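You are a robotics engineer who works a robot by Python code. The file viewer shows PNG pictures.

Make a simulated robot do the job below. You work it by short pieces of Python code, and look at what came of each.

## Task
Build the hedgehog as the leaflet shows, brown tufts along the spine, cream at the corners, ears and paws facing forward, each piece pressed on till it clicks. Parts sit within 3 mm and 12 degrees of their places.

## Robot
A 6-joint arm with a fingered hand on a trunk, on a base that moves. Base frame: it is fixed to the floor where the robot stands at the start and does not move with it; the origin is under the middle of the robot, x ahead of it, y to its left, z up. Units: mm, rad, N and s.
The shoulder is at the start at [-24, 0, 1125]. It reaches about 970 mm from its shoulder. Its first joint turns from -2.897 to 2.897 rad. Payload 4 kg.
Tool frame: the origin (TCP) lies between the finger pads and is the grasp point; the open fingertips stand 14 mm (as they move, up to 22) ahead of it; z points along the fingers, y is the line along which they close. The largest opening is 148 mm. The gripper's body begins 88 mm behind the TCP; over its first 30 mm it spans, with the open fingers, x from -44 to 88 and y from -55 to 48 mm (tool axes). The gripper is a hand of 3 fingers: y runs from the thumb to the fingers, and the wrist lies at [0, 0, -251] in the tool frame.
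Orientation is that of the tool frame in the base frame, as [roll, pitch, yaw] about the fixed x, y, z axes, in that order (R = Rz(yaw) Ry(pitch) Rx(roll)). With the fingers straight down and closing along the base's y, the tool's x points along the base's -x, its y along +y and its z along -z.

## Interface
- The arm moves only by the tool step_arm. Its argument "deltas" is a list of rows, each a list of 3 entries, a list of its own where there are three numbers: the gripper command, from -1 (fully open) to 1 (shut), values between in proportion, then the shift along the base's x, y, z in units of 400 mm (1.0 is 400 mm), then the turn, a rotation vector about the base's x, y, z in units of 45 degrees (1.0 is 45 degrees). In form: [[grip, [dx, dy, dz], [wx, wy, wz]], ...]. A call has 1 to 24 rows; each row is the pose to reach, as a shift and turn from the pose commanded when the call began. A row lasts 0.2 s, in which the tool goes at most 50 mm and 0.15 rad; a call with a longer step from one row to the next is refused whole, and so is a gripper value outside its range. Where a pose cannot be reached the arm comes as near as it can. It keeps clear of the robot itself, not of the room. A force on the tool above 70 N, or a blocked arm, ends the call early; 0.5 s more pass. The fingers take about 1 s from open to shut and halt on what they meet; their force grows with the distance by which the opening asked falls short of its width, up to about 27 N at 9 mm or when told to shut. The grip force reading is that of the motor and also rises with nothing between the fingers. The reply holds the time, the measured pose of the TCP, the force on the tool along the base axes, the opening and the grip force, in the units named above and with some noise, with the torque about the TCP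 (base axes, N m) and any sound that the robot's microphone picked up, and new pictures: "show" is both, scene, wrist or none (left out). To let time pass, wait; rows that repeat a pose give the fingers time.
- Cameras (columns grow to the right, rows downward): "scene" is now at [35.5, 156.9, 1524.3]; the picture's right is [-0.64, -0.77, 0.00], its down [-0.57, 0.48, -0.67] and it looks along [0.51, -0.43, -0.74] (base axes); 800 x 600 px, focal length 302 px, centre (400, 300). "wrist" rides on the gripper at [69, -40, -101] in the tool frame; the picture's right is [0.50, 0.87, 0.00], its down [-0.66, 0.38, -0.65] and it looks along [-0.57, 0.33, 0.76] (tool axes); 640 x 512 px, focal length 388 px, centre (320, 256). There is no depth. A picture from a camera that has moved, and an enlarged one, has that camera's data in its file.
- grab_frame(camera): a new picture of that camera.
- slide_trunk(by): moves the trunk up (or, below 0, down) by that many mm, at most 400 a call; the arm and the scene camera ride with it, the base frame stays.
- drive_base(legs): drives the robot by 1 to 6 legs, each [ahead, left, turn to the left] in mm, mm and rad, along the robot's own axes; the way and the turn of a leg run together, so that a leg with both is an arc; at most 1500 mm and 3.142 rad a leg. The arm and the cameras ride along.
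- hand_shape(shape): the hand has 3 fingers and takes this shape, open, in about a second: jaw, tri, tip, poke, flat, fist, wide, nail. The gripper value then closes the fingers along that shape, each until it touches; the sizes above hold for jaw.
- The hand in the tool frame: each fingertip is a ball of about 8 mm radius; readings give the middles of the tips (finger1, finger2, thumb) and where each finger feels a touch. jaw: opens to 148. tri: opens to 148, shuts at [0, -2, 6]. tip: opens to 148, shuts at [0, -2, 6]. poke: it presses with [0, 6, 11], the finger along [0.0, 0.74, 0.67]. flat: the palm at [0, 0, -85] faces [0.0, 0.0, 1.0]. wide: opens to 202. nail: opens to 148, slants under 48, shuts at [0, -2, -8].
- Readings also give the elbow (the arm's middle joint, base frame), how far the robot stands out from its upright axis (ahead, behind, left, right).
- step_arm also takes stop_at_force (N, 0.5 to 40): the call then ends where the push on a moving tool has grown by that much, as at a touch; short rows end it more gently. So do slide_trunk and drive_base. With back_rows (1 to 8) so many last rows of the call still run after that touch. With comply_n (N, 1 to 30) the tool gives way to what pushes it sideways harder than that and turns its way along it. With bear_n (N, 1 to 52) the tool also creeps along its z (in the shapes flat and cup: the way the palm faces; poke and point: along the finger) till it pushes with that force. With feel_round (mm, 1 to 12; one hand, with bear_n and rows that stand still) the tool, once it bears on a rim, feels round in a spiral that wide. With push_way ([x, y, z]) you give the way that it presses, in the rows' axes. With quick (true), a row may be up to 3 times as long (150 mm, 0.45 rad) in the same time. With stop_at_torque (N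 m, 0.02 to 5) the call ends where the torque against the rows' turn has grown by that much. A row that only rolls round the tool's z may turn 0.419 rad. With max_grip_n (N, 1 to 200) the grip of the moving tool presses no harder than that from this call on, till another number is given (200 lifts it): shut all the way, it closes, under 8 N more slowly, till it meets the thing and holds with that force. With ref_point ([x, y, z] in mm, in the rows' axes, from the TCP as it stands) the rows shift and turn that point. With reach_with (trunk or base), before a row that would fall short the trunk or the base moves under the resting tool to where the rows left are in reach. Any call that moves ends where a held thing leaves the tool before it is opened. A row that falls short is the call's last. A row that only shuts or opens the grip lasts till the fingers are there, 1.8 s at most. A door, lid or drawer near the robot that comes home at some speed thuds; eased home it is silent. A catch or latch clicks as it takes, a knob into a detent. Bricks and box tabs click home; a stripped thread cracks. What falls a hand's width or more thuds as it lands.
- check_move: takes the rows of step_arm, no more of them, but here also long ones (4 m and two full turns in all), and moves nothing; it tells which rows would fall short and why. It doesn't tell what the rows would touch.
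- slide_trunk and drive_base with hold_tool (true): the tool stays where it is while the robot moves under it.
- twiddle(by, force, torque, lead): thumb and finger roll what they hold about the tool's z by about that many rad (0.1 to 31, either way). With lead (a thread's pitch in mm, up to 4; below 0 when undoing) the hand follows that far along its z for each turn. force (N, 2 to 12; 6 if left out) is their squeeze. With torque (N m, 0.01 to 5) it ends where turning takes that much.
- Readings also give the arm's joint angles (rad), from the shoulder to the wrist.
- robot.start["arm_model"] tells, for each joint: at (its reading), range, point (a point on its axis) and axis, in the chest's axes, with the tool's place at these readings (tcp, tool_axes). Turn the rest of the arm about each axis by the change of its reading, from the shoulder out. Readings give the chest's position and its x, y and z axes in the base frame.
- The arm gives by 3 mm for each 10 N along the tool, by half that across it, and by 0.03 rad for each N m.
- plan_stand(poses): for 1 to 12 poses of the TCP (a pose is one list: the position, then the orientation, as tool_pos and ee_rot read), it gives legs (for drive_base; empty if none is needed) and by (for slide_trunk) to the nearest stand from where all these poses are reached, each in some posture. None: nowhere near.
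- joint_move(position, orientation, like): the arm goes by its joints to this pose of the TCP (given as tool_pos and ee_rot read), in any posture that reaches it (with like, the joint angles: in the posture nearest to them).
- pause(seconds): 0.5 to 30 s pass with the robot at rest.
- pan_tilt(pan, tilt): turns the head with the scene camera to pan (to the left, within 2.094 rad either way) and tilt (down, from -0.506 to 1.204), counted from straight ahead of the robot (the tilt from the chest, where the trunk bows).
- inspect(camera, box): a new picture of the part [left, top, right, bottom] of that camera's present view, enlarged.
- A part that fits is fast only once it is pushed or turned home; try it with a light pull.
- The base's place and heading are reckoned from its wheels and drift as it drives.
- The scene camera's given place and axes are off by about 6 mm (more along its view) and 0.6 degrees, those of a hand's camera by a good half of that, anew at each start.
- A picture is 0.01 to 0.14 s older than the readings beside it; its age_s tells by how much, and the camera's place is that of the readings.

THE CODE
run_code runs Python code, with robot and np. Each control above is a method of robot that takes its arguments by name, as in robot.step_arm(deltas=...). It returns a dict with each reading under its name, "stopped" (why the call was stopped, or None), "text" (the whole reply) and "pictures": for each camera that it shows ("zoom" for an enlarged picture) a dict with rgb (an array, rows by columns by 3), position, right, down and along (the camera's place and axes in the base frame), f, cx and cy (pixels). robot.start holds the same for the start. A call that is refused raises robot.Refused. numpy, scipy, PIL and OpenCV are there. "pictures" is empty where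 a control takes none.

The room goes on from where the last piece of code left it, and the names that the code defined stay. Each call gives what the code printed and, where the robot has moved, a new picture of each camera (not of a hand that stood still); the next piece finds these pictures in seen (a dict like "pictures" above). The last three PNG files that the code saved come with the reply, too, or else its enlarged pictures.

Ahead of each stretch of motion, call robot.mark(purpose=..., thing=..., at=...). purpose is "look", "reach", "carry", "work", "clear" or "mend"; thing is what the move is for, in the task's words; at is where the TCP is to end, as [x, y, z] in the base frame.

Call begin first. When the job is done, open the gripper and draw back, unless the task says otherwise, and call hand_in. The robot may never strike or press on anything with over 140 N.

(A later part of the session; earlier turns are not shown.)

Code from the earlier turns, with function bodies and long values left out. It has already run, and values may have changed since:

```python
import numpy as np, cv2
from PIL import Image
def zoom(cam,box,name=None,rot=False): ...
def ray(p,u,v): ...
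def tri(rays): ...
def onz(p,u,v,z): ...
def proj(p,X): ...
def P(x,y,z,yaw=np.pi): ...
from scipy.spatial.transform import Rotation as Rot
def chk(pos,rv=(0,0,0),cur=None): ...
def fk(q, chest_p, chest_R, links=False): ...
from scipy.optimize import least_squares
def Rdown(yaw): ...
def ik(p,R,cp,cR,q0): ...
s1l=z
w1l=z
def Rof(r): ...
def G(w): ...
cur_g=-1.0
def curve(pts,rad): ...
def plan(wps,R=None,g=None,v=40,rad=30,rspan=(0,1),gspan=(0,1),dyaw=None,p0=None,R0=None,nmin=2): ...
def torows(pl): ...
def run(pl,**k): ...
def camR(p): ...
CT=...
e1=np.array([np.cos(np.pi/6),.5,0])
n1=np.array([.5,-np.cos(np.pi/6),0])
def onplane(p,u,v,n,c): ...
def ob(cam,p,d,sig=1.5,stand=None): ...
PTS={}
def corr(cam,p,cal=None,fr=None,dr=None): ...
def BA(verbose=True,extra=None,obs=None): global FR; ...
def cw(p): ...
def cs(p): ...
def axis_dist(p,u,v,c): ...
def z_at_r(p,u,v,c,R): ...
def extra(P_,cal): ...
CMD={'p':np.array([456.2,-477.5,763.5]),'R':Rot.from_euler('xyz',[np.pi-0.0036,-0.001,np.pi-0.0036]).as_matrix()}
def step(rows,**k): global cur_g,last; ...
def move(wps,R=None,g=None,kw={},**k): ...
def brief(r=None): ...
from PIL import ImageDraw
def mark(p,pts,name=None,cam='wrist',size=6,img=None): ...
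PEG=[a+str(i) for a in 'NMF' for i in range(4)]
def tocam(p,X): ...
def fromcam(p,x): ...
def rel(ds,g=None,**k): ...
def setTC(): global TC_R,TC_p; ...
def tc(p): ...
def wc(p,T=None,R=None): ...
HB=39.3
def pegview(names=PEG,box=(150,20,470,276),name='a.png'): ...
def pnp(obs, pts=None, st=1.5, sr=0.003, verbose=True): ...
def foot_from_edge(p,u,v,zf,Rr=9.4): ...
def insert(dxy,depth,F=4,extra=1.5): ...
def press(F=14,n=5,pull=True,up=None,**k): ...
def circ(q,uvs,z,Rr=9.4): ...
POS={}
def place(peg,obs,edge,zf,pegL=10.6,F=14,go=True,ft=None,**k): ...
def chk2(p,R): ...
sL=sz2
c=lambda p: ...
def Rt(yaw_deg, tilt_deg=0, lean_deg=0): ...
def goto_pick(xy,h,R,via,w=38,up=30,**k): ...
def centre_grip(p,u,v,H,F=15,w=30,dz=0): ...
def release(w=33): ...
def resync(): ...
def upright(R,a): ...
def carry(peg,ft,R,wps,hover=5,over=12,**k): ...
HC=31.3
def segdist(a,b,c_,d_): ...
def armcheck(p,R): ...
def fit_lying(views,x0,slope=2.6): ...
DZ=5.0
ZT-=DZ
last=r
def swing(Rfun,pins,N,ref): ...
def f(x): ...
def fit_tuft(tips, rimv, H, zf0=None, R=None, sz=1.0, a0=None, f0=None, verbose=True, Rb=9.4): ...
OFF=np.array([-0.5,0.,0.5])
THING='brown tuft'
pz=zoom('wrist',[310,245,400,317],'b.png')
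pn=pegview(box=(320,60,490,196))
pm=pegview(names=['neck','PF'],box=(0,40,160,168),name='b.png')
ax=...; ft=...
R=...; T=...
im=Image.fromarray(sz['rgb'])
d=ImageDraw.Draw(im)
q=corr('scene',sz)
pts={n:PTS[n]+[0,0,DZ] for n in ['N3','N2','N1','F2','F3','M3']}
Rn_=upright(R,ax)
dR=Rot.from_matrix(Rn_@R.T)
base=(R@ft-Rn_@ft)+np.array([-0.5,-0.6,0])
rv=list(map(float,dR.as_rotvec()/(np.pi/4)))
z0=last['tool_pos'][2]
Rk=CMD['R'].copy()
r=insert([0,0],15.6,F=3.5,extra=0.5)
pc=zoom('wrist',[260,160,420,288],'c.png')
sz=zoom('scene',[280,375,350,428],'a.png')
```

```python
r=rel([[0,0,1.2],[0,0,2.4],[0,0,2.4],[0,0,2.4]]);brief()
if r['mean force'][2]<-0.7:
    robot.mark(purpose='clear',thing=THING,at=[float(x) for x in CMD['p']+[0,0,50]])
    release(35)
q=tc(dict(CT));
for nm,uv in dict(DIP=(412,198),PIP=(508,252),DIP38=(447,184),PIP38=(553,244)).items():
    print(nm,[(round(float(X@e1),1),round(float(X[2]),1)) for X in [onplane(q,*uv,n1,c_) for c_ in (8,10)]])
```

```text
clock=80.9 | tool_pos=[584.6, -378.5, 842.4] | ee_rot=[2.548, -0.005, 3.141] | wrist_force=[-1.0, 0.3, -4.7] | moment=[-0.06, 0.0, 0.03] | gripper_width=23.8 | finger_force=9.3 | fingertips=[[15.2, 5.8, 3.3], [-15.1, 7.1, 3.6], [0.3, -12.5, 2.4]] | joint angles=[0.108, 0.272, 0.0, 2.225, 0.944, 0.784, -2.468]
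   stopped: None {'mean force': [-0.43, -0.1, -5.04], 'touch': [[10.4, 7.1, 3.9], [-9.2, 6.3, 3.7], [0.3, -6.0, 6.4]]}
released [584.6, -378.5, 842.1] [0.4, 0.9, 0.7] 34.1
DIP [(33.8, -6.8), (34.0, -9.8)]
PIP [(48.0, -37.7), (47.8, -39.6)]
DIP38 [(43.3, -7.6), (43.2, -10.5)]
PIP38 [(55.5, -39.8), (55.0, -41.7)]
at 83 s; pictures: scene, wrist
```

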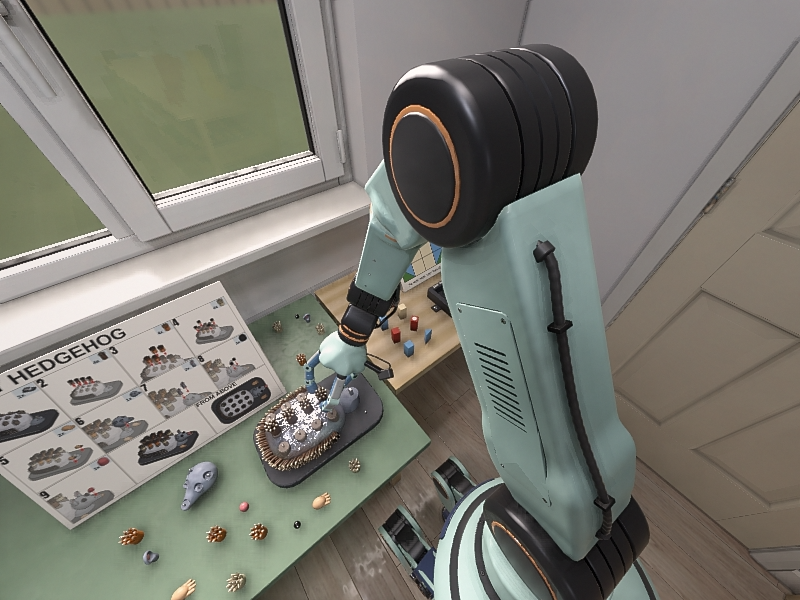

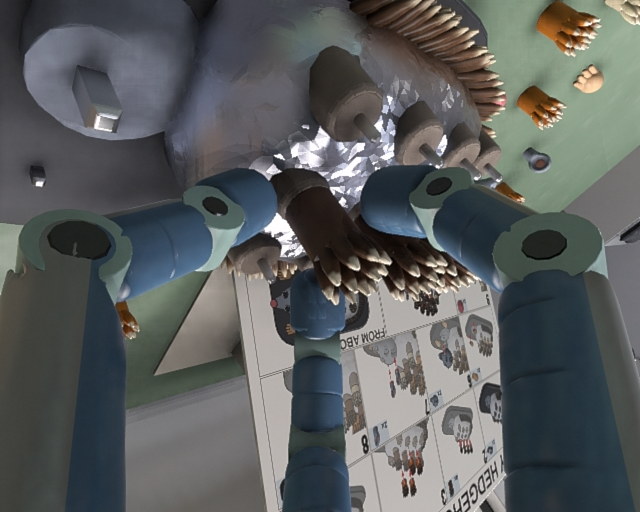

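```python
HR=35.3
BOSS={n:PTS[n]-[0,0,10.6] for n in PEG}
def fingers(r):
    f=(r-15.8)/(27-15.8)
    J=np.array([[r,5.3+0.4*f],[34+9.3*f,-9-.5*f],[48+7*f,-39-2*f],[36,-88]])
    out=[]
    for ang in (30,150,270):
        e=np.array([np.cos(np.radians(ang)),np.sin(np.radians(ang))])
        pts=np.c_[J[:,:1]*e,J[:,1]]
        out.append(np.vstack([pts[i]+(pts[i+1]-pts[i])*t for i in range(3) for t in np.linspace(0,1,8,endpoint=False)]))
    return np.array(out)   # 3 x 24 x 3
def cyl_d(X,c,rad,top):
    dr=np.linalg.norm(X[...,:2]-c[:2],axis=-1)-rad;dz=X[...,2]-top
    return np.where((dr>0)&(dz>0),np.hypot(dr,dz),np.maximum(dr,dz))
def obstacles(placed,skip):
    ob_=[]
    for n in PEG:
        if n==skip: continue
        if n in placed: ob_+=[(n,BOSS[n],11.2,BOSS[n][2]+placed[n]-4.4),(n,BOSS[n],6.5,BOSS[n][2]+placed[n])]
        else: ob_+=[(n,BOSS[n],2,PTS[n][2]),(n,BOSS[n],10.5,BOSS[n][2])]
    return ob_
def grasp_pose(R,H,Rr=16.3,margin=2.5):
    # tuft upright at origin; find finger radius and TCP so that all three tips touch it
    E=np.array([[np.cos(np.radians(a)),np.sin(np.radians(a)),0] for a in (30,150,270)])
    f=lambda x:np.linalg.norm(((E*x[2])@R.T)[:,:2]+x[:2],axis=1)-Rr
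    x=least_squares(f,[0,0,Rr]).x;tips=(E*x[2])@R.T
    h=H-4.4-margin-tips[:,2].max()
    G_=np.array([x[0],x[1],h])
    return G_-R@np.array([0,0,5.3]),x[2],tips[:,2]+h
def clearance(peg,placed,R,H,dr=4,margin=2.5):
    T,r_,hs=grasp_pose(R,H,margin=margin);T=T+BOSS[peg];ob_=obstacles(placed,peg);res=[]
    for rr in (r_,r_+dr):
        X=fingers(rr)@R.T+T
        res.append(min((float(cyl_d(X,c_,rad,top).min())-9,n) for n,c_,rad,top in ob_))
    return res,hs,T
spine={f'M{i}':HB for i in range(4)}
def best(peg,placed,H,tilts):
    for tl in tilts:
        cand=[]
        for ld in (range(0,360,10) if tl else [0]):
            for yaw in range(0,120,5):
                res,hs,T=clearance(peg,placed,Rt(yaw,tl,ld),H)
                cand.append((min(res[0][0],res[1][0]+0.5),ld,yaw,res,hs))
        cand.sort(key=lambda c:-c[0])
        for c_ in cand[:2]: print(peg,'tilt',tl,'lean',c_[1],'yaw',c_[2],[(round(a,1),b) for a,b in c_[3]],c_[4])
best('F1',spine,HR,[0,10,15])
best('F2',{**spine,'F1':HR},HR,[0,15,20])
allr={**spine,'F1':HR,'F2':HR,'N1':HR,'N2':HR}
best('N3',allr,HC,[20,25,30,35])
```

```text
F1 tilt 0 lean 0 yaw 30 [(0.8, 'M2'), (-0.8, 'M2')] [28.4 28.4 28.4]
F1 tilt 0 lean 0 yaw 50 [(0.3, 'M1'), (-1.4, 'M0')] [28.4 28.4 28.4]
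F1 tilt 10 lean 0 yaw 30 [(3.7, 'M2'), (1.8, 'M0')] [24.12 28.4  28.4 ]
F1 tilt 10 lean 320 yaw 35 [(2.9, 'M2'), (1.6, 'M0')] [23.63 24.91 28.4 ]
F1 tilt 15 lean 330 yaw 35 [(4.1, 'M2'), (3.0, 'M2')] [21.   24.14 28.4 ]
F1 tilt 15 lean 0 yaw 30 [(4.9, 'M0'), (2.9, 'M0')] [21.96 28.4  28.4 ]
F2 tilt 0 lean 0 yaw 55 [(-2.0, 'M2'), (-2.4, 'M1')] [28.4 28.4 28.4]
F2 tilt 0 lean 0 yaw 30 [(-0.9, 'M1'), (-2.7, 'M1')] [28.4 28.4 28.4]
F2 tilt 15 lean 310 yaw 35 [(2.0, 'F1'), (1.2, 'F1')] [21.66 22.31 28.4 ]
F2 tilt 15 lean 300 yaw 35 [(2.3, 'F1'), (1.1, 'M1')] [22.31 21.66 28.4 ]
F2 tilt 20 lean 310 yaw 40 [(3.9, 'F1'), (2.3, 'M1')] [19.79 19.79 28.4 ]
F2 tilt 20 lean 320 yaw 40 [(3.3, 'F1'), (2.3, 'M1')] [19.05 20.78 28.4 ]
N3 tilt 20 lean 220 yaw 80 [(-0.4, 'N2'), (-1.1, 'M2')] [24.4  16.78 15.05]
N3 tilt 20 lean 200 yaw 60 [(-0.5, 'M3'), (-1.3, 'M2')] [24.4  16.78 15.05]
N3 tilt 25 lean 230 yaw 80 [(0.8, 'N2'), (0.4, 'N2')] [24.4  13.59 13.59]
N3 tilt 25 lean 210 yaw 65 [(1.6, 'M3'), (0.3, 'M2')] [24.4  14.17 13.08]
N3 tilt 30 lean 220 yaw 70 [(3.1, 'M3'), (2.1, 'M2')] [24.4  11.37 11.37]
N3 tilt 30 lean 230 yaw 75 [(3.7, 'N2'), (2.0, 'M2')] [24.4  10.76 12.07]
N3 tilt 35 lean 230 yaw 75 [(3.9, 'M3'), (3.6, 'N2')] [24.4   8.44  9.97]
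N3 tilt 35 lean 200 yaw 65 [(3.4, 'N2'), (3.3, 'M2')] [24.4  11.94  7.37]
at 83 s; pictures: none, as the robot has not moved
```

```python
def cs2(p):
    q=corr('scene',p);q['position']=q['position']-[0,0,DZ];return q
def cw2(p):
    q=cw(p);q['position']=q['position']-[0,0,DZ];return q
qS=cs2(sL)
for n_,uv,h in [('r4',(85,388),HR),('r3',(374,381),HR),('r2',(519,373),HR),('cD',(443,542),HC),('nose',(481,289),8),('eye1',(657,348),7),('ear1',(183,455),6),('paw2',(268,582),6),('paw1',(731,276),6),('head',(355,185),20)]:
    POS[n_]=onz(qS,*uv,ZT+h)[:2];print(n_,POS[n_])
qS1=cs2(s1l)
for n_,uv,h in [('r4',(146,319),HR),('r3',(468,312),HR),('r2',(628,304),HR),('cD',(562,461),HC),('nose',(566,235),8),('eye1',(771,293),7)]: print(n_,onz(qS1,*uv,ZT+h)[:2])
q=cw2(w1l)
for n_,uv in [('r2',[(310,27),(330,17),(299,47)]),('r3',[(315,180),(333,173),(307,197)]),('r4',[(322,418),(339,412),(314,433)])]: print(n_,circ(q,uv,ZT))
PLAN={'F1':(162.5,20,312.5),'F2':(162.5,20,312.5),'N2':(102.5,20,132.5),'N1':(102.5,20,132.5)}
placed=dict(spine)
for pg,a_ in PLAN.items():
    R=Rt(*a_);res,hs,T=clearance(pg,placed,R,HR,margin=3);print(pg,res,hs);armcheck(T,R);placed[pg]=HR
```

```text
r4 [617.71   8.43]
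r3 [ 525.35 -106.19]
r2 [ 480.57 -164.7 ]
cD [ 442.66 -110.69]
nose [ 539.56 -156.62]
eye1 [ 451.53 -220.05]
ear1 [568.6  -11.07]
paw2 [489.41 -32.37]
paw1 [ 454.94 -267.58]
head [ 633.04 -121.77]
r4 [617.87   8.42]
r3 [ 524.86 -107.04]
r2 [ 480.23 -165.57]
cD [ 443.09 -111.94]
nose [ 539.39 -156.74]
eye1 [ 451.34 -220.25]
r2 (array([ 482.73, -164.64]), array([ 0., -0., -0.]))
r3 (array([ 528.06, -106.72]), array([ 0.48, -0.38, -0.31]))
r4 (array([621.23,   9.54]), array([-0.02,  0.02,  0.02]))
F1 [(3.7616180572217424, 'M1'), (3.590202292006058, 'M0')] [27.9  19.29 19.29]
q [-0.23  0.39  0.    1.84  0.33  0.93 -1.26] err 0.0 wrist [ 681.57 -369.56 1086.62] forearm-leaflet 177 hand-leaflet 122
F2 [(3.9040804526310406, 'M2'), (2.0224508161221966, 'M1')] [27.9  19.29 19.29]
q [-0.16  0.37  0.    1.87  0.33  0.93 -1.33] err 0.0 wrist [ 679.93 -403.73 1086.31] forearm-leaflet 190 hand-leaflet 124
N2 [(4.229654324034575, 'M2'), (3.144358061320718, 'M3')] [19.29 27.9  19.29]
q [-0.64  0.17  0.    2.3   2.32 -0.65 -2.03] err 0.0 wrist [ 494.05 -272.29 1086.39] forearm-leaflet 344 hand-leaflet 186
N1 [(3.850454513923461, 'M2'), (1.686923799374469, 'M2')] [19.29 27.9  19.29]
q [-0.71  0.22  0.    2.23  2.35 -0.7  -2.  ] err 0.0 wrist [ 495.97 -237.99 1085.96] forearm-leaflet 349 hand-leaflet 184
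at 83 s; pictures: none, as the robot has not moved
```

```python
def simq(pl,show=False):
    q=np.array(last['joint angles']);Q=[];E=0
    cp=np.array(last['chest position']);cr=np.array(last['chest axes']).T
    for g,d,r_ in pl:
        q,e=ik(CMD['p']+d,r_.as_matrix()@CMD['R'],cp,cr,q);Q.append(q);E=max(E,e)
    Q=np.array(Q);print('rows',len(pl),'max err',round(E,1),'min|q6|',np.abs(Q[:,5]).min().round(2),'q4 max',Q[:,3].max().round(2),'q7',Q[:,6].min().round(2),Q[:,6].max().round(2),'max step',np.abs(np.diff(Q,axis=0)).max().round(2) if len(Q)>1 else 0,'end',Q[-1])
    return E<1.5 and np.abs(Q[:,5]).min()>0.15
def move(wps,R=None,g=None,kw={},check=True,**k):
    pl=plan(wps,R,g,p0=CMD['p'],R0=CMD['R'],**k)
    if check and len(pl)>4: assert simq(pl),'path not good'
    return run(pl,**kw)
def goto_tuft(xy,H,R,via,w=38,up=34,margin=3,**k):
    global TREL
    TREL,r_,hs=grasp_pose(R,H,margin=margin)
    p=np.array([xy[0],xy[1],ZT])+OFF+TREL
    robot.mark(purpose='reach',thing=THING,at=[float(x) for x in p])
    r=move(list(via)+[p+[0,0,up+25],p],R,G(w),**k);brief();return r
def centre_tuft(p,u,v,H,F=10,w=30):
    # use the mean of commanded and measured pose
    T=CMD['p']-OFF;R=CMD['R']
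    X=onz(wc(p,T,R),u,v,ZT+H)
    d=np.r_[X[:2],ZT]+TREL-T;d[2]=0;print('seen at',X,'centre by',d)
    assert np.linalg.norm(d)<5.5
    dd=list(map(float,d/400))
    r=step([[G(w),dd,[0,0,0]],[1.0,dd,[0,0,0]]],max_grip_n=F);brief()
    return CMD['R'].T@(-TREL)
THING='russet tuft'
CMD['p']=np.array([584.8,-379.,843.5]);CMD['R']=Rot.from_euler('xyz',[2.547,-0.005,3.141]).as_matrix()
OFF=np.array([0.,0.,0.5])
RF=Rt(162.5,20,312.5);x0,y0=CMD['p'][:2]
r=goto_tuft([751.3,-390],HR,RF,[[x0,y0,905],[700,-400,885]],rad=[18,50,40],rspan=(0.15,0.8),gspan=(0.3,0.7))
print('err',np.array(last['tool_pos'])-CMD['p'],Rot.from_matrix(Rof(last)@CMD['R'].T).as_rotvec())
pa=zoom('wrist',[220,140,420,300],'a.png')
```

```text
rows 11 max err 0.0 min|q6| 0.8 q4 max 2.22 q7 -2.44 -1.37 max step 0.22 end [-0.04  0.78  0.    1.35  0.29  1.07 -1.4 ]
clock=85.7 | tool_pos=[752.8, -390.5, 762.3] | ee_rot=[2.955, -0.299, 2.867] | wrist_force=[0.7, -0.3, -0.9] | moment=[0.02, -0.02, -0.02] | gripper_width=38.0 | finger_force=0.0 | fingertips=[[22.8, 13.2, 6.6], [-23.2, 12.7, 6.4], [0.5, -26.6, 5.7]] | joint angles=[-0.038, 0.778, 0.0, 1.351, 0.298, 1.07, -1.403]
err [ 0.63  0.45 -0.89] [ 0.01 -0.    0.  ]
at 86 s; pictures: scene, wrist, a.png
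```

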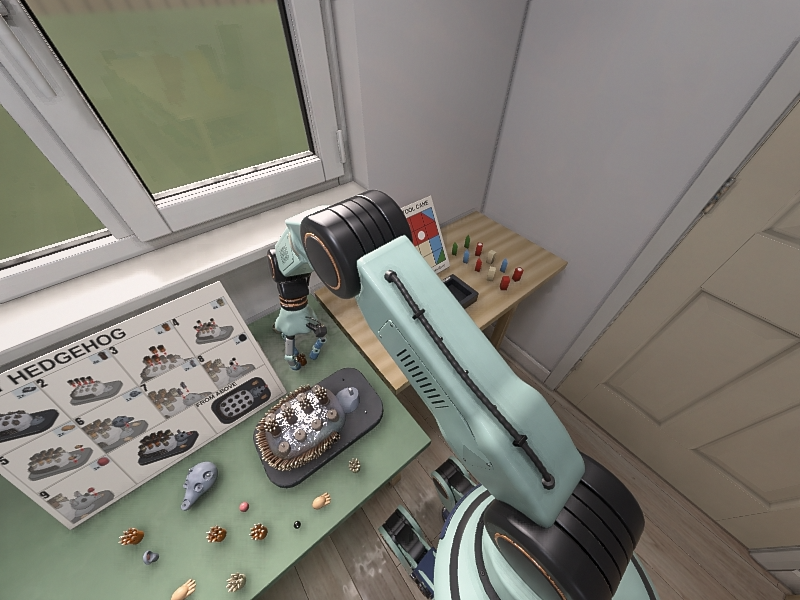

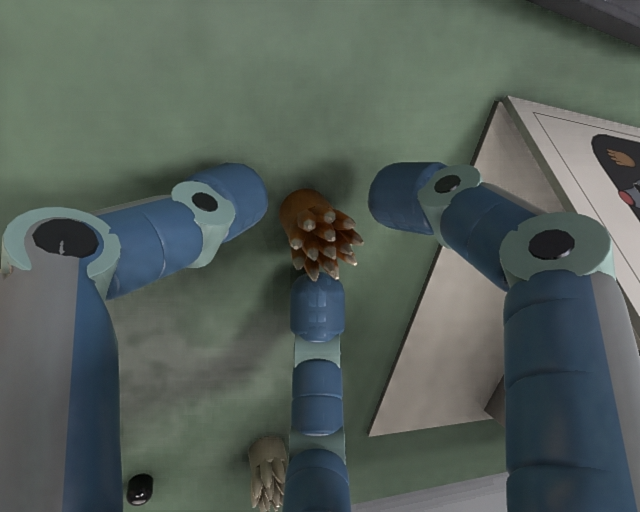

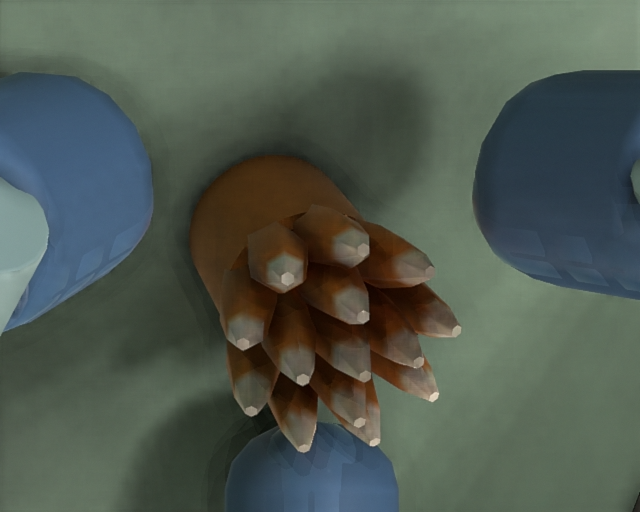

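```python
f0=CMD['R'].T@(-TREL)
ft,ax=fit_tuft((pa,(363,376),[(362,317),(303,379),(418,361),(358,423)],[(287,278),(362,249),(430,271),(457,331),(434,395),(374,441),(303,447),(251,411),(243,343)]),(pa,[(270,155),(230,168),(310,165),(200,197),(191,235)],[(205,285),(345,198)]),HR,f0=f0,sz=3)
f0=centre_tuft(pa,363,376,HR)
pb=zoom('wrist',[220,140,420,300],'a.png')
```

```text
foot(tool) [-5.75 -3.48 26.05] expected [-6.99 -4.03 25.94] axis tool [ 0.3   0.17 -0.94] world [-0.  0.  1.] tilt deg 0.2 rms 0.57
seen at [ 750.47 -388.98  770.85] centre by [-0.83  1.02  0.  ]
clock=87.5 | tool_pos=[750.7, -390.7, 763.5] | ee_rot=[2.955, -0.299, 2.867] | wrist_force=[0.6, -0.3, -0.5] | moment=[0.0, 0.01, -0.02] | gripper_width=17.8 | finger_force=9.8 | fingertips=[[10.8, 6.8, 5.7], [-14.4, 8.2, 4.9], [-0.7, -16.4, 5.5]] | joint angles=[-0.04, 0.777, 0.0, 1.356, 0.298, 1.066, -1.403]
   stopped: None {'touch': [[6.9, 3.5, 3.2], [-9.8, 4.5, 5.6], [-1.1, -11.3, 5.4]]}
at 88 s; pictures: scene, wrist, a.png
```

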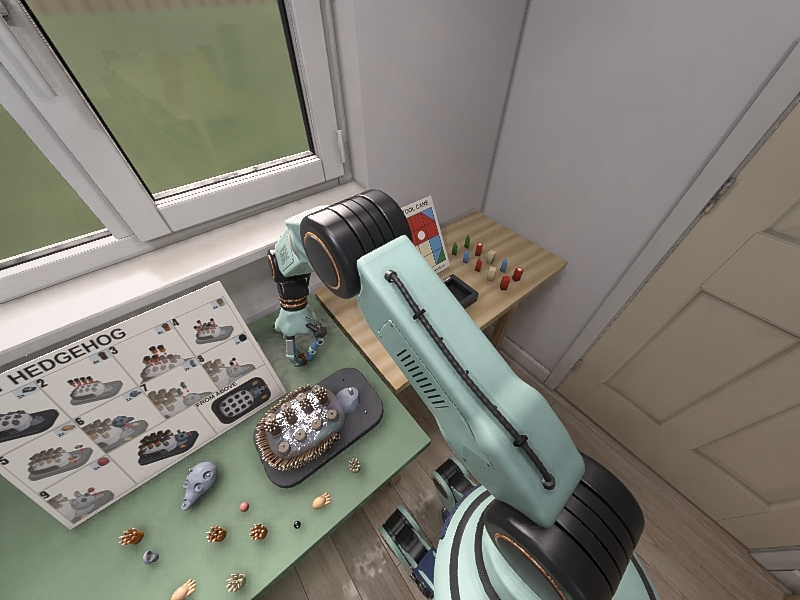

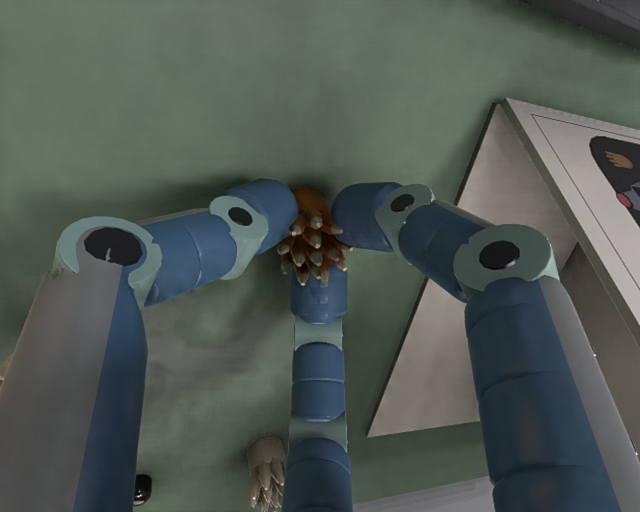

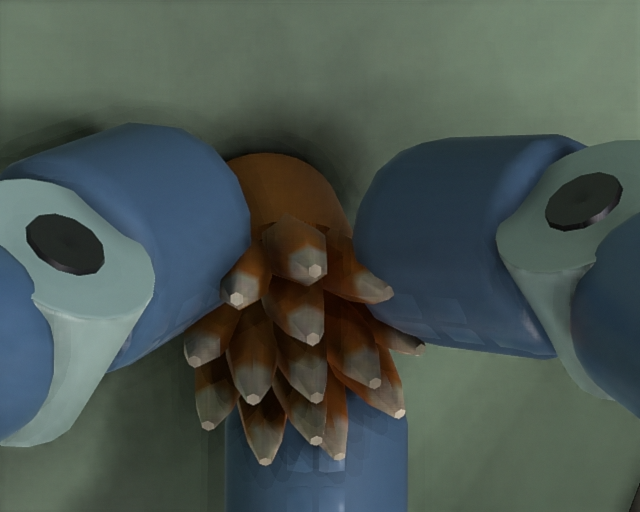

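```python
ft,ax=fit_tuft((pb,(316,397),[(312,339),(253,399),(375,383),(316,440)],[(315,271),(389,293),(421,349),(400,414),(339,456),(265,460),(208,425),(192,358),(236,299)]),(pb,[(265,153),(235,158),(300,159),(325,178)],[(340,203),(350,228)]),HR,f0=f0,sz=3)
def held_clear(peg,placed,R,ft,tips,drs=(0,4)):
    T=BOSS[peg]-R@ft;ob_=obstacles(placed,peg);tips=np.array(tips);out=[]
    rr=np.linalg.norm(tips[:,:2],axis=1)
    for mode in ('held','open'):
        X=np.array([fingers(rr[i] if mode=='held' else 20.5)[i] for i in range(3)])@R.T+T
        out.append(min((round(float(cyl_d(X,c_,rad,top).min())-9,1),n) for n,c_,rad,top in ob_))
    return out,(tips@R.T+T)[:,2]-BOSS[peg][2]
placed=dict(spine)
for dy in (-30,-15,-8,0,8,15,30,45):
    R=upright(Rot.from_rotvec([0,0,np.radians(dy)]).as_matrix()@CMD['R'],ax)
    print(dy,'lean',round(np.degrees(np.arccos(-R[2,2])),1),held_clear('F1',placed,R,ft,last['fingertips']))
```

```text
foot(tool) [-4.86 -4.62 24.82] expected [-6.99 -4.03 25.94] axis tool [ 0.2   0.1  -0.98] world [ 0.08 -0.1   0.99] tilt deg 7.3 rms 0.44
-30 lean 12.8 ([(-7.5, 'M2'), (-10.2, 'M2')], array([22.88, 18.85, 18.47]))
-15 lean 12.8 ([(-1.9, 'M2'), (-3.3, 'M2')], array([22.88, 18.85, 18.47]))
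-8 lean 12.8 ([(2.3, 'M2'), (-0.7, 'M0')], array([22.88, 18.85, 18.47]))
0 lean 12.8 ([(2.0, 'M0'), (-2.0, 'M0')], array([22.88, 18.85, 18.47]))
8 lean 12.8 ([(2.0, 'M0'), (-1.9, 'M0')], array([22.88, 18.85, 18.47]))
15 lean 12.8 ([(-1.1, 'M1'), (-1.5, 'M1')], array([22.88, 18.85, 18.47]))
30 lean 12.8 ([(-7.3, 'M1'), (-9.0, 'M1')], array([22.88, 18.85, 18.47]))
45 lean 12.8 ([(-10.2, 'M1'), (-13.2, 'M1')], array([22.88, 18.85, 18.47]))
at 88 s; pictures: none, as the robot has not moved
```

```python
RP=upright(Rot.from_rotvec([0,0,np.radians(-7)]).as_matrix()@CMD['R'],ax);x0,y0=CMD['p'][:2]
OFF=np.array([-0.5,0.,0.8])
r=carry('F1',ft,RP,[[x0,y0,860],[670,-335,882]],over=14,rad=[45,30,10],rspan=(0.1,0.8),v=34)
pa=pegview(box=(130,0,480,280));pc=zoom('wrist',[230,150,410,294],'c.png')
```

```text
rows 11 max err 0.0 min|q6| 0.84 q4 max 1.9 q7 -1.39 -0.99 max step 0.11 end [-0.29  0.31  0.    1.9   0.21  0.84 -0.99]
clock=90.2 | tool_pos=[623.9, -302.1, 866.1] | ee_rot=[3.035, -0.199, 2.725] | wrist_force=[0.2, 0.5, -0.3] | moment=[-0.03, -0.01, 0.0] | gripper_width=17.7 | finger_force=10.2 | fingertips=[[11.2, 5.9, 5.0], [-14.4, 8.2, 4.9], [0.4, -16.7, 4.7]] | joint angles=[-0.293, 0.312, 0.0, 1.894, 0.208, 0.846, -0.993]
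   stopped: None {'touch': [[7.2, 2.1, 3.4], [-9.5, 4.1, 5.3], [-0.6, -11.4, 5.5]]}
at 90 s; pictures: scene, wrist, a.png, c.png
```

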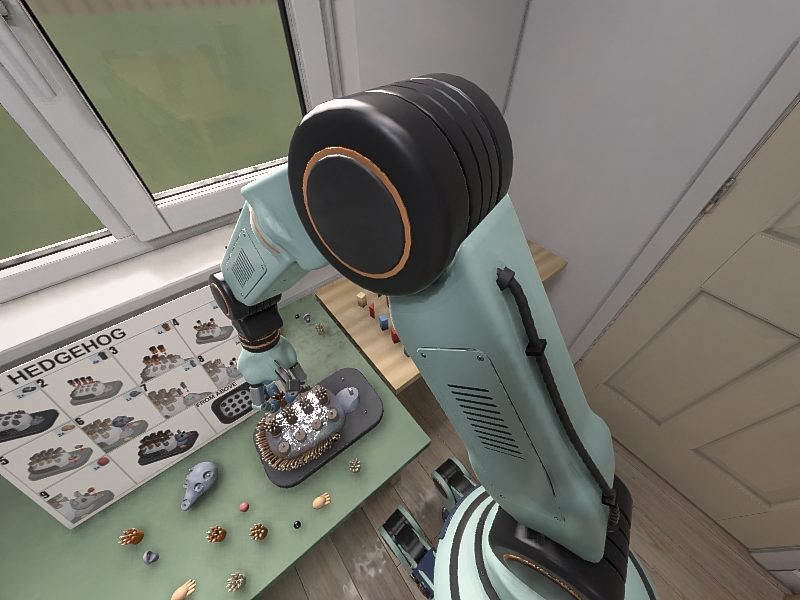

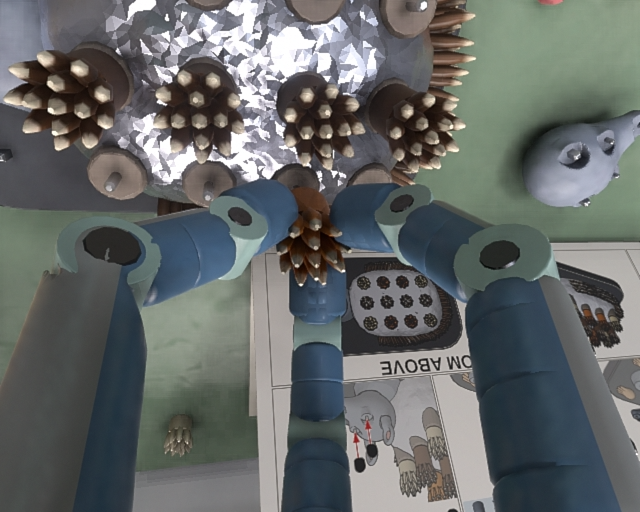

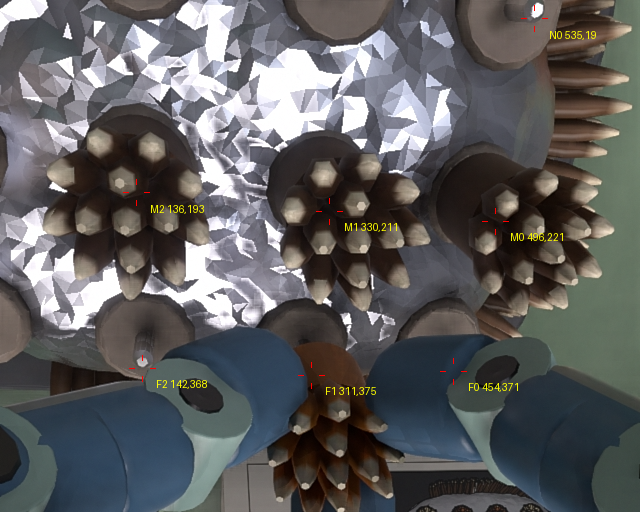

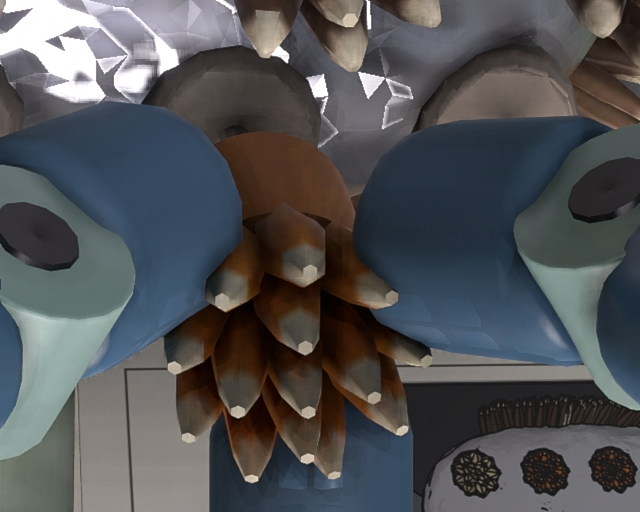

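```python
for n_ in spine: PTS[n_+'t']=BOSS[n_]+[0,0,HB]
LM=[n for n in PEG if n not in spine]+[n+'t' for n in spine]
pn=pegview(names=LM,box=(10,50,250,242));pm=pegview(names=LM,box=(260,0,480,176),name='b.png')
ft,ax=fit_tuft((pc,(308,411),[(305,348),(238,412),(374,398),(307,458)],[(310,271),(391,297),(426,361),(402,430),(334,475),(251,478),(188,437),(173,366),(222,301)]),(pc,[(255,131),(222,139),(295,138),(325,158)],[(338,178),(350,205)]),HR,a0=ax,f0=ft,sz=1.5)
```

```text
foot(tool) [-4.41 -4.79 24.73] expected [-4.86 -4.62 24.82] axis tool [ 0.17  0.1  -0.98] world [ 0.03 -0.02  1.  ] tilt deg 1.9 rms 0.38
at 90 s; pictures: a.png, b.png
```

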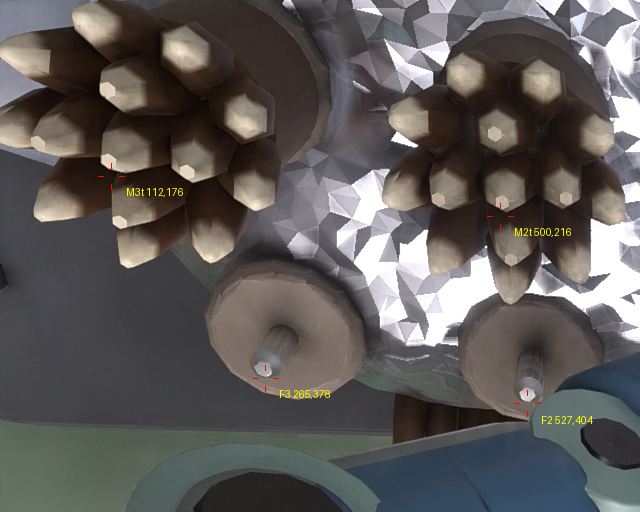

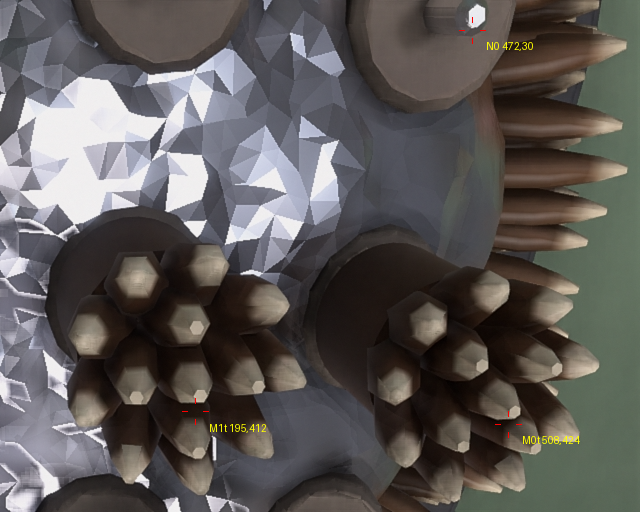

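```python
def press(F=10,n=4,pull=True):
    xy=CMD['p'][:2].copy();Rk=CMD['R'].copy()
    r=rel([[0,0,0]]*n,bear_n=F,push_way=[0,0,-1]);brief(r)
    CMD['p'][:2]=xy;CMD['R']=Rk;CMD['p'][2]-=r['wrist_force'][2]*0.35
    return r.get('heard')
def pull(N=2.5):
    fz=last['wrist_force'][2];up=max(fz,0)*0.42+N*0.45
    r=rel([[0,0,up*.5],[0,0,up],[0,0,up],[0,0,up]]);print('pull',r.get('mean force'),r['wrist_force'],r['tool_pos'],r.get('heard'),r['gripper_width'],r['stopped'])
    return r['mean force'][2]
def place(peg,obs,ft,ax,pegL=10.6,F=10,straighten=1.0,Fs=3.5,minin=3.0,go=True,lim=3.5):
    T,R=pnp(obs,st=2.,sr=0.005)
    dd=PTS[peg]-(T+R@ft);print('to peg',dd,'OFF now',CMD['p']-T)
    if not go or np.linalg.norm(dd[:2])>lim: return None
    dR=Rot.from_rotvec(Rot.from_matrix(upright(R,ax)@R.T).as_rotvec()*straighten)
    base=(R@ft-dR.as_matrix()@R@ft)+np.array([dd[0],dd[1],0]);rv=list(map(float,dR.as_rotvec()/(np.pi/4)))
    depth=-dd[2]+pegL;z0=last['tool_pos'][2]+base[2];tgt=CMD['p']+base;Rk=dR.as_matrix()@CMD['R']
    robot.mark(purpose='work',thing=THING,at=[float(x) for x in tgt-[0,0,depth]])
    g0=max(0.5,(-dd[2]-1.5))
    zs=[g0*0.4,g0*.8]+list(np.arange(g0+1.2,depth-0.5,2.4))+[depth+1.0]
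    rows=[[cur_g,list(map(float,(base*min(1,(i+1)/1.7)-[0,0,z])/400)),[x*min(1,(i+1)/1.7) for x in rv]] for i,z in enumerate(zs)]
    r=step(rows,stop_at_force=Fs);CMD['p'][:2]=tgt[:2];CMD['R']=Rk;brief()
    went=z0-r['tool_pos'][2];print('went',round(went,1),'of',round(depth,1))
    heard=r.get('heard')
    if went<depth-minin: print('NOT IN');return None
    if not heard: heard=press(F)
    if heard: pull()
    return heard
h=place('F1',[(pn,{'M3t':(108,163),'M2t':(503,203),'F3':(263,369),'F2':(527,394)}),(pm,{'N0':(476,15),'M1t':(199,396),'M0t':(514,412)})],ft,ax,straighten=0.7)
pc=zoom('wrist',[200,120,440,312],'c.png')
```

```text
pnp dT [ 1.36 -0.26 -0.02] dR [ 4.25 -2.12 -0.13] res px [ 0.73 -1.1  -1.34 -0.32  0.06  0.35  0.59  0.89  0.3  -0.32  0.29  1.68 -0.5  -0.8 ]
to peg [-0.95  0.15 -5.13] OFF now [-1.86  0.26  0.82]
clock=92.6 | tool_pos=[622.5, -303.1, 849.7] | ee_rot=[3.044, -0.175, 2.725] | wrist_force=[-1.4, 0.1, 0.1] | moment=[-0.05, 0.01, -0.01] | gripper_width=17.6 | finger_force=10.2 | fingertips=[[11.8, 5.7, 5.9], [-13.9, 6.9, 5.0], [0.4, -16.7, 4.7]] | joint angles=[-0.305, 0.33, 0.0, 1.918, 0.187, 0.789, -0.974]
   stopped: stopped in row 8: the force on the tool changed by as much as was asked; the commanded pose now lies on the row's line, as far along as the tool got {'touch': [[6.5, 2.8, 4.4], [-10.5, 3.6, 4.5], [-1.3, -11.7, 6.0]], 'heard': 'snap', 'stopped in row 8': "the force on the tool changed by as much as was asked; the commanded pose now lies on the row's line, as far along as the tool got"}
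went 16.4 of 15.7
pull [-0.35, -0.26, -2.69] [-0.2, 0.9, -2.5] [622.4, -303.1, 850.0] None 17.5 None
at 93 s; pictures: scene, wrist, c.png
```

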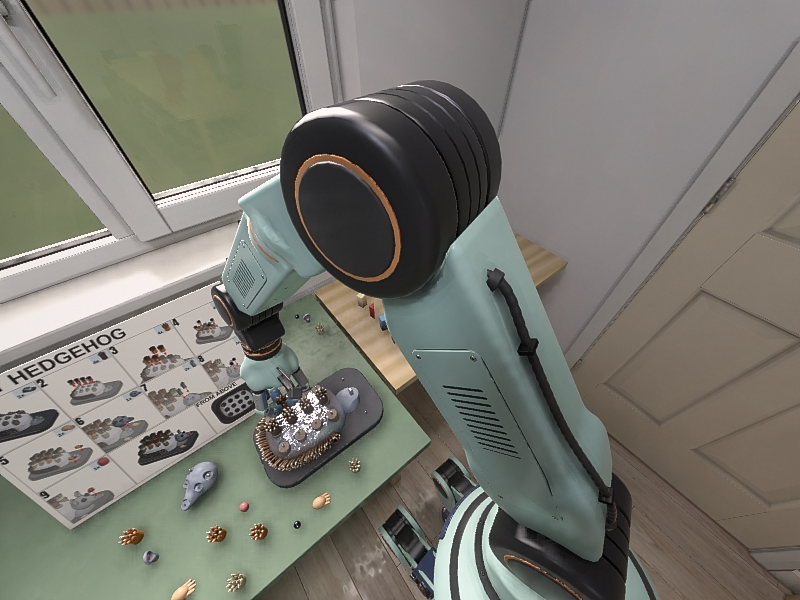

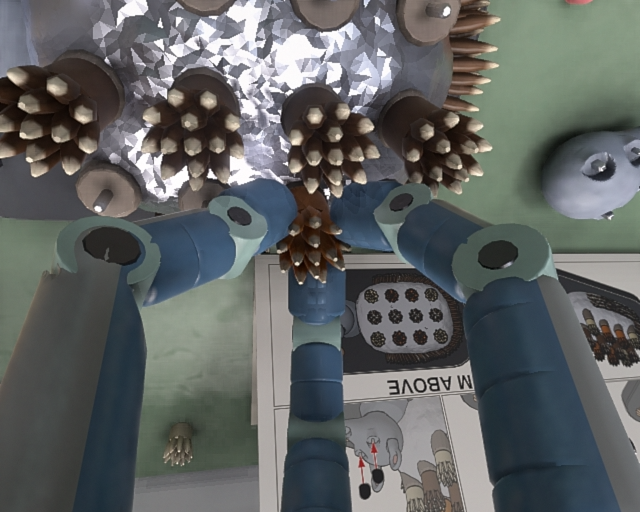

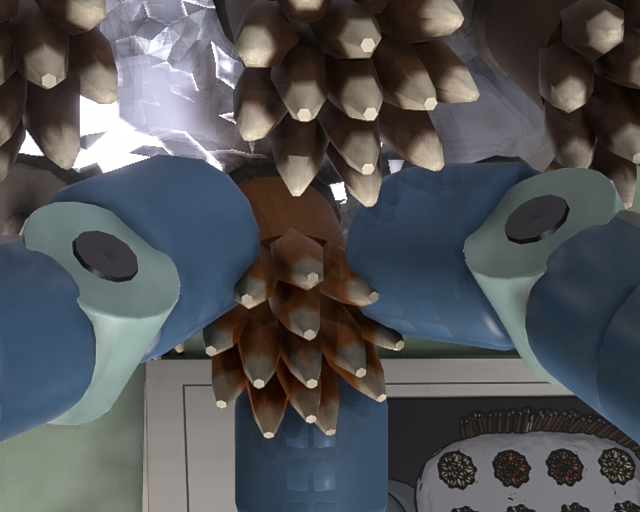

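```python
POS['r2']=np.array([481.5,-165.]);POS['r3']=np.array([526.3,-106.6]);POS['r4']=np.array([619.3,8.9]);POS['cD']=np.array([443.8,-111.3]);POS['cA']=np.array([459.5,-356.]);POS['cB']=np.array([806.8,-474.5]);POS['cC']=np.array([889.5,-388.3]);POS['ear2']=np.array([868.,-466.]);POS['eye2']=np.array([900.,-449.])
LOOSE={'r2':(11.5,HR),'r3':(11.5,HR),'r4':(11.5,HR),'cA':(11.5,HC),'cB':(11.5,HC),'cC':(11.5,HC),'cD':(11.5,HC),'nose':(7,14),'eye1':(6,12),'eye2':(6,12),'ear1':(10,32),'ear2':(10,32),'paw1':(20,13),'paw2':(20,13),'head':(26,45)}
def table_obs(skip):
    o=[(n,np.r_[POS[n],0],r_,ZT+h) for n,(r_,h) in LOOSE.items() if n!=skip]
    o+=[('snout',np.array([600,-82,0]),14,ZT+32),('body',np.array([589,-300,0]),72,815),('body',np.array([586,-340,0]),68,815)]
    o+=[(n,BOSS[n],11.2,BOSS[n][2]+placed.get(n,11)) for n in PEG]
    return o
th_=np.radians(np.arange(0,360,20))
HAND=np.vstack([np.c_[40*np.cos(th_),40*np.sin(th_),np.full(len(th_),z)] for z in (-97,-125)]+[[[70,-40,-105],[82,-47,-110],[70,-55,-110],[82,-32,-110]]])
def pick_clear(name,T,R,r_open=27):
    X=np.vstack([fingers(r_open).reshape(-1,3),HAND])@R.T+T
    return sorted((round(float(cyl_d(X,c_,rad,top).min())-9,1),n) for n,c_,rad,top in table_obs(name))[:3],round(X[:,2].min()-9-ZT,1)
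placed['F1']=HR
for dy in (-20,0,15,25):
    R=Rt(162.5+dy,28,312.5+dy);T_,r_,hs=grasp_pose(R,HR,margin=0.5);print(dy,pick_clear('r2',np.r_[POS['r2'],ZT]+T_,R),hs)
def let_go(w=25,shift=(0,0,0)):
    robot.mark(purpose='clear',thing=THING,at=[float(x) for x in CMD['p']+[0,0,45]])
    s=np.array(shift,float)
    r=step([[G(w),list(map(float,s*.3/400)),[0,0,0]],[G(w),list(map(float,s/400)),[0,0,0]],[G(w),list(map(float,s/400)),[0,0,0]]]);brief()
e=CMD['R']@np.array([.866,.5,0]);e[2]=0;e/=np.linalg.norm(e)
let_go(25,-2.2*e+[0,0,1.0])
```

```text
-20 ([(9.0, 'eye1'), (9.7, 'nose'), (17.0, 'body')], np.float64(6.6)) [30.4  18.26 18.26]
0 ([(4.0, 'nose'), (12.0, 'eye1'), (14.7, 'body')], np.float64(6.6)) [30.4  18.26 18.26]
15 ([(7.8, 'nose'), (17.9, 'body'), (19.9, 'r3')], np.float64(6.6)) [30.4  18.26 18.26]
25 ([(12.2, 'r3'), (13.5, 'nose'), (21.3, 'body')], np.float64(6.6)) [30.4  18.26 18.26]
clock=94.7 | tool_pos=[623.1, -304.2, 853.1] | ee_rot=[3.044, -0.175, 2.725] | wrist_force=[0.3, -0.2, -0.6] | moment=[-0.01, -0.01, -0.04] | gripper_width=25.3 | finger_force=0.0 | fingertips=[[17.6, 10.2, 5.2], [-16.3, 9.5, 4.1], [-0.3, -20.0, 6.7]] | joint angles=[-0.302, 0.326, 0.0, 1.913, 0.185, 0.796, -0.976]
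at 95 s; pictures: scene, wrist
```

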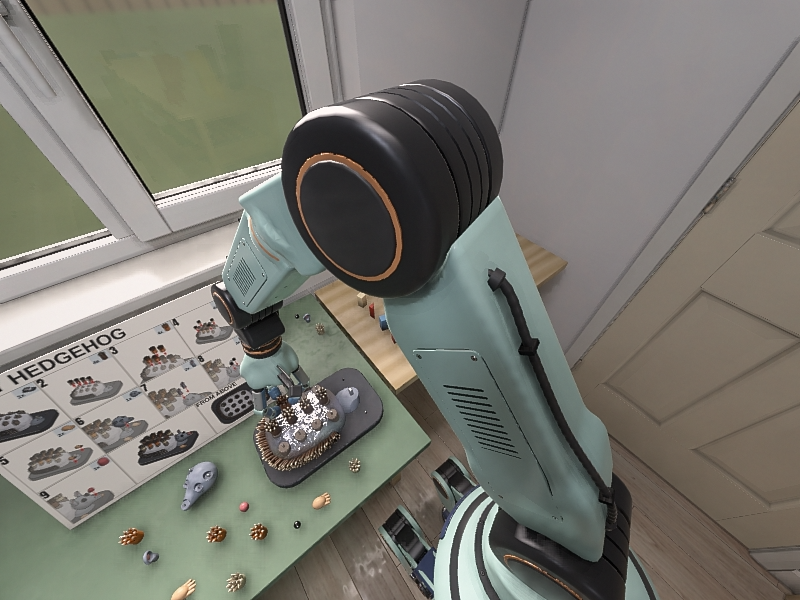

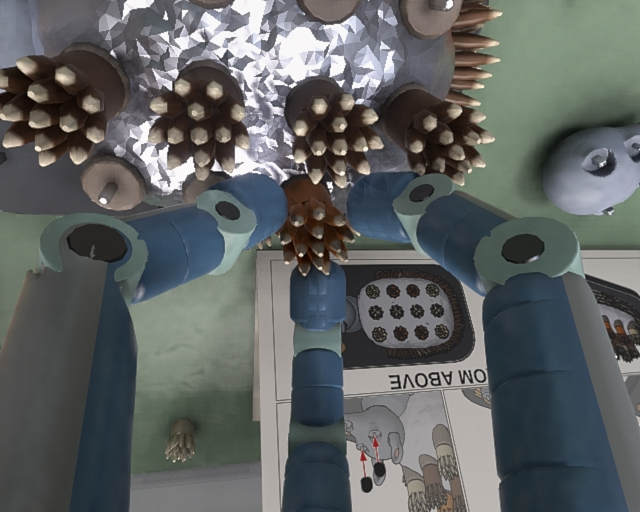

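```python
CMD['p'][2]=852.5
def resync():
    e=np.array(last['tool_pos'])-CMD['p'];print('err',e,Rot.from_matrix(Rof(last)@CMD['R'].T).as_rotvec()*1e3)
OFF=np.array([-0.5,0.,0.5])
RF=Rt(180,28,330);x0,y0=CMD['p'][:2]
r=goto_tuft(POS['r2'],HR,RF,[[x0,y0,905],[520,-200,890]],margin=0.5,rad=[18,50,40],rspan=(0.15,0.8),gspan=(0.3,0.7));resync()
pa=zoom('wrist',[220,140,420,300],'a.png')
```

```text
rows 12 max err 0.0 min|q6| 0.74 q4 max 1.98 q7 -1.41 -0.94 max step 0.11 end [-0.58  0.57  0.    1.97  0.51  0.74 -1.41]
clock=97.4 | tool_pos=[482.5, -164.8, 763.0] | ee_rot=[2.88, -0.418, -3.085] | wrist_force=[0.2, 0.3, -0.7] | moment=[0.0, -0.03, -0.01] | gripper_width=39.1 | finger_force=0.1 | fingertips=[[24.3, 13.9, 5.9], [-23.1, 14.0, 5.5], [0.6, -26.4, 6.0]] | joint angles=[-0.583, 0.565, 0.0, 1.97, 0.508, 0.735, -1.41]
err [ 0.28  0.91 -0.04] [ 1.63 -0.61  0.38]
at 97 s; pictures: scene, wrist, a.png
```

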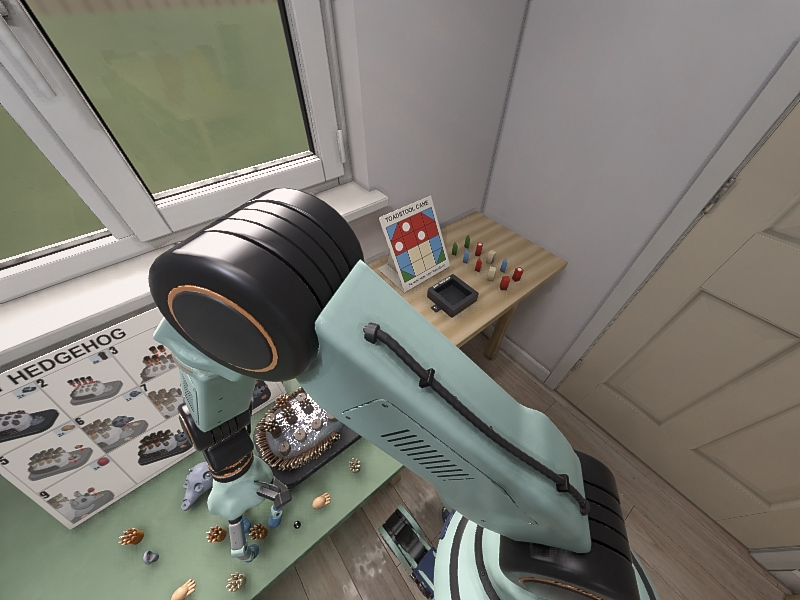

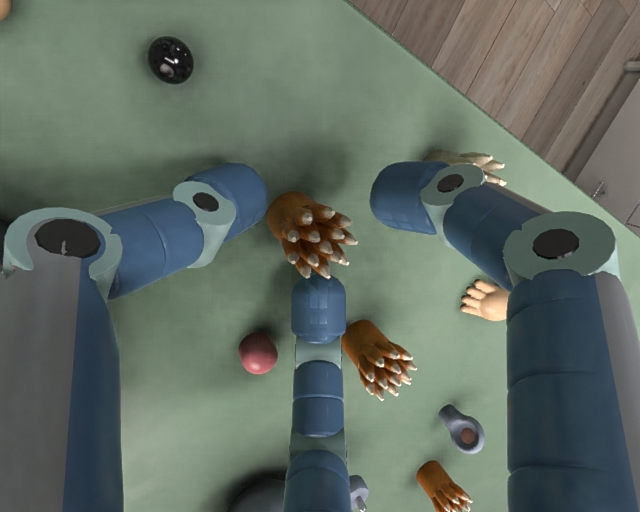

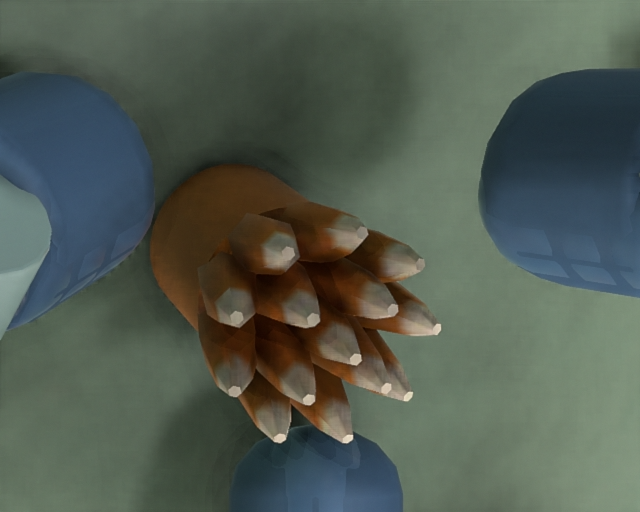

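```python
viewR=dict(T=CMD['p']-OFF,R=CMD['R'].copy());vR1=zoom('wrist',[220,290,440,466]);vR2=zoom('wrist',[400,380,520,512]);vR3=zoom('wrist',[120,20,220,100])
f0=CMD['R'].T@(-TREL)
ft,ax=fit_tuft((pa,(355,358),[(312,319),(391,310),(308,398),(386,388)],[(287,254),(361,232),(420,265),(437,329),(408,396),(348,437),(280,437),(234,390),(237,318)]),(pa,[(232,164),(190,178),(270,172),(160,215),(152,250)],[(175,305),(295,193)]),HR,f0=f0,sz=3)
def grip_at(ft,bias=0.,F=10,w=30,dz=True):
    R=CMD['R'];d=R@ft+TREL
    up=-R[:,2];e=-np.array([up[0],up[1],0]);e/=max(np.linalg.norm(e),1e-6)
    d=d+bias*e
    if not dz: d[2]=0
    print('centre by',d);assert np.linalg.norm(d)<6
    dd=list(map(float,d/400))
    r=step([[G(w),dd,[0,0,0]],[G(w-4),dd,[0,0,0]],[1.0,dd,[0,0,0]]],max_grip_n=F);brief()
    return ft-R.T@d
f0=grip_at(ft,bias=1.5,F=8)
pb=zoom('wrist',[220,140,420,300],'a.png')
```

```text
foot(tool) [-8.86 -7.01 25.07] expected [-9.89 -5.71 24.49] axis tool [ 0.41  0.23 -0.88] world [ 0. -0.  1.] tilt deg 0.1 rms 0.54
centre by [-2.54 -0.43 -0.4 ]
clock=99.0 | tool_pos=[481.1, -164.4, 765.0] | ee_rot=[2.88, -0.416, -3.085] | wrist_force=[-0.2, -0.4, 0.2] | moment=[-0.04, -0.01, 0.01] | gripper_width=18.1 | finger_force=7.9 | fingertips=[[12.5, 7.4, 4.6], [-14.9, 9.0, 5.0], [0.0, -17.5, 6.1]] | joint angles=[-0.586, 0.562, 0.0, 1.979, 0.511, 0.73, -1.41]
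   stopped: None {'mean force': [0.03, -0.19, 0.56], 'touch': [[8.4, 3.7, 3.1], [-9.6, 3.9, 6.6], [-1.2, -10.7, 5.7]]}
at 99 s; pictures: scene, wrist, a.png
```

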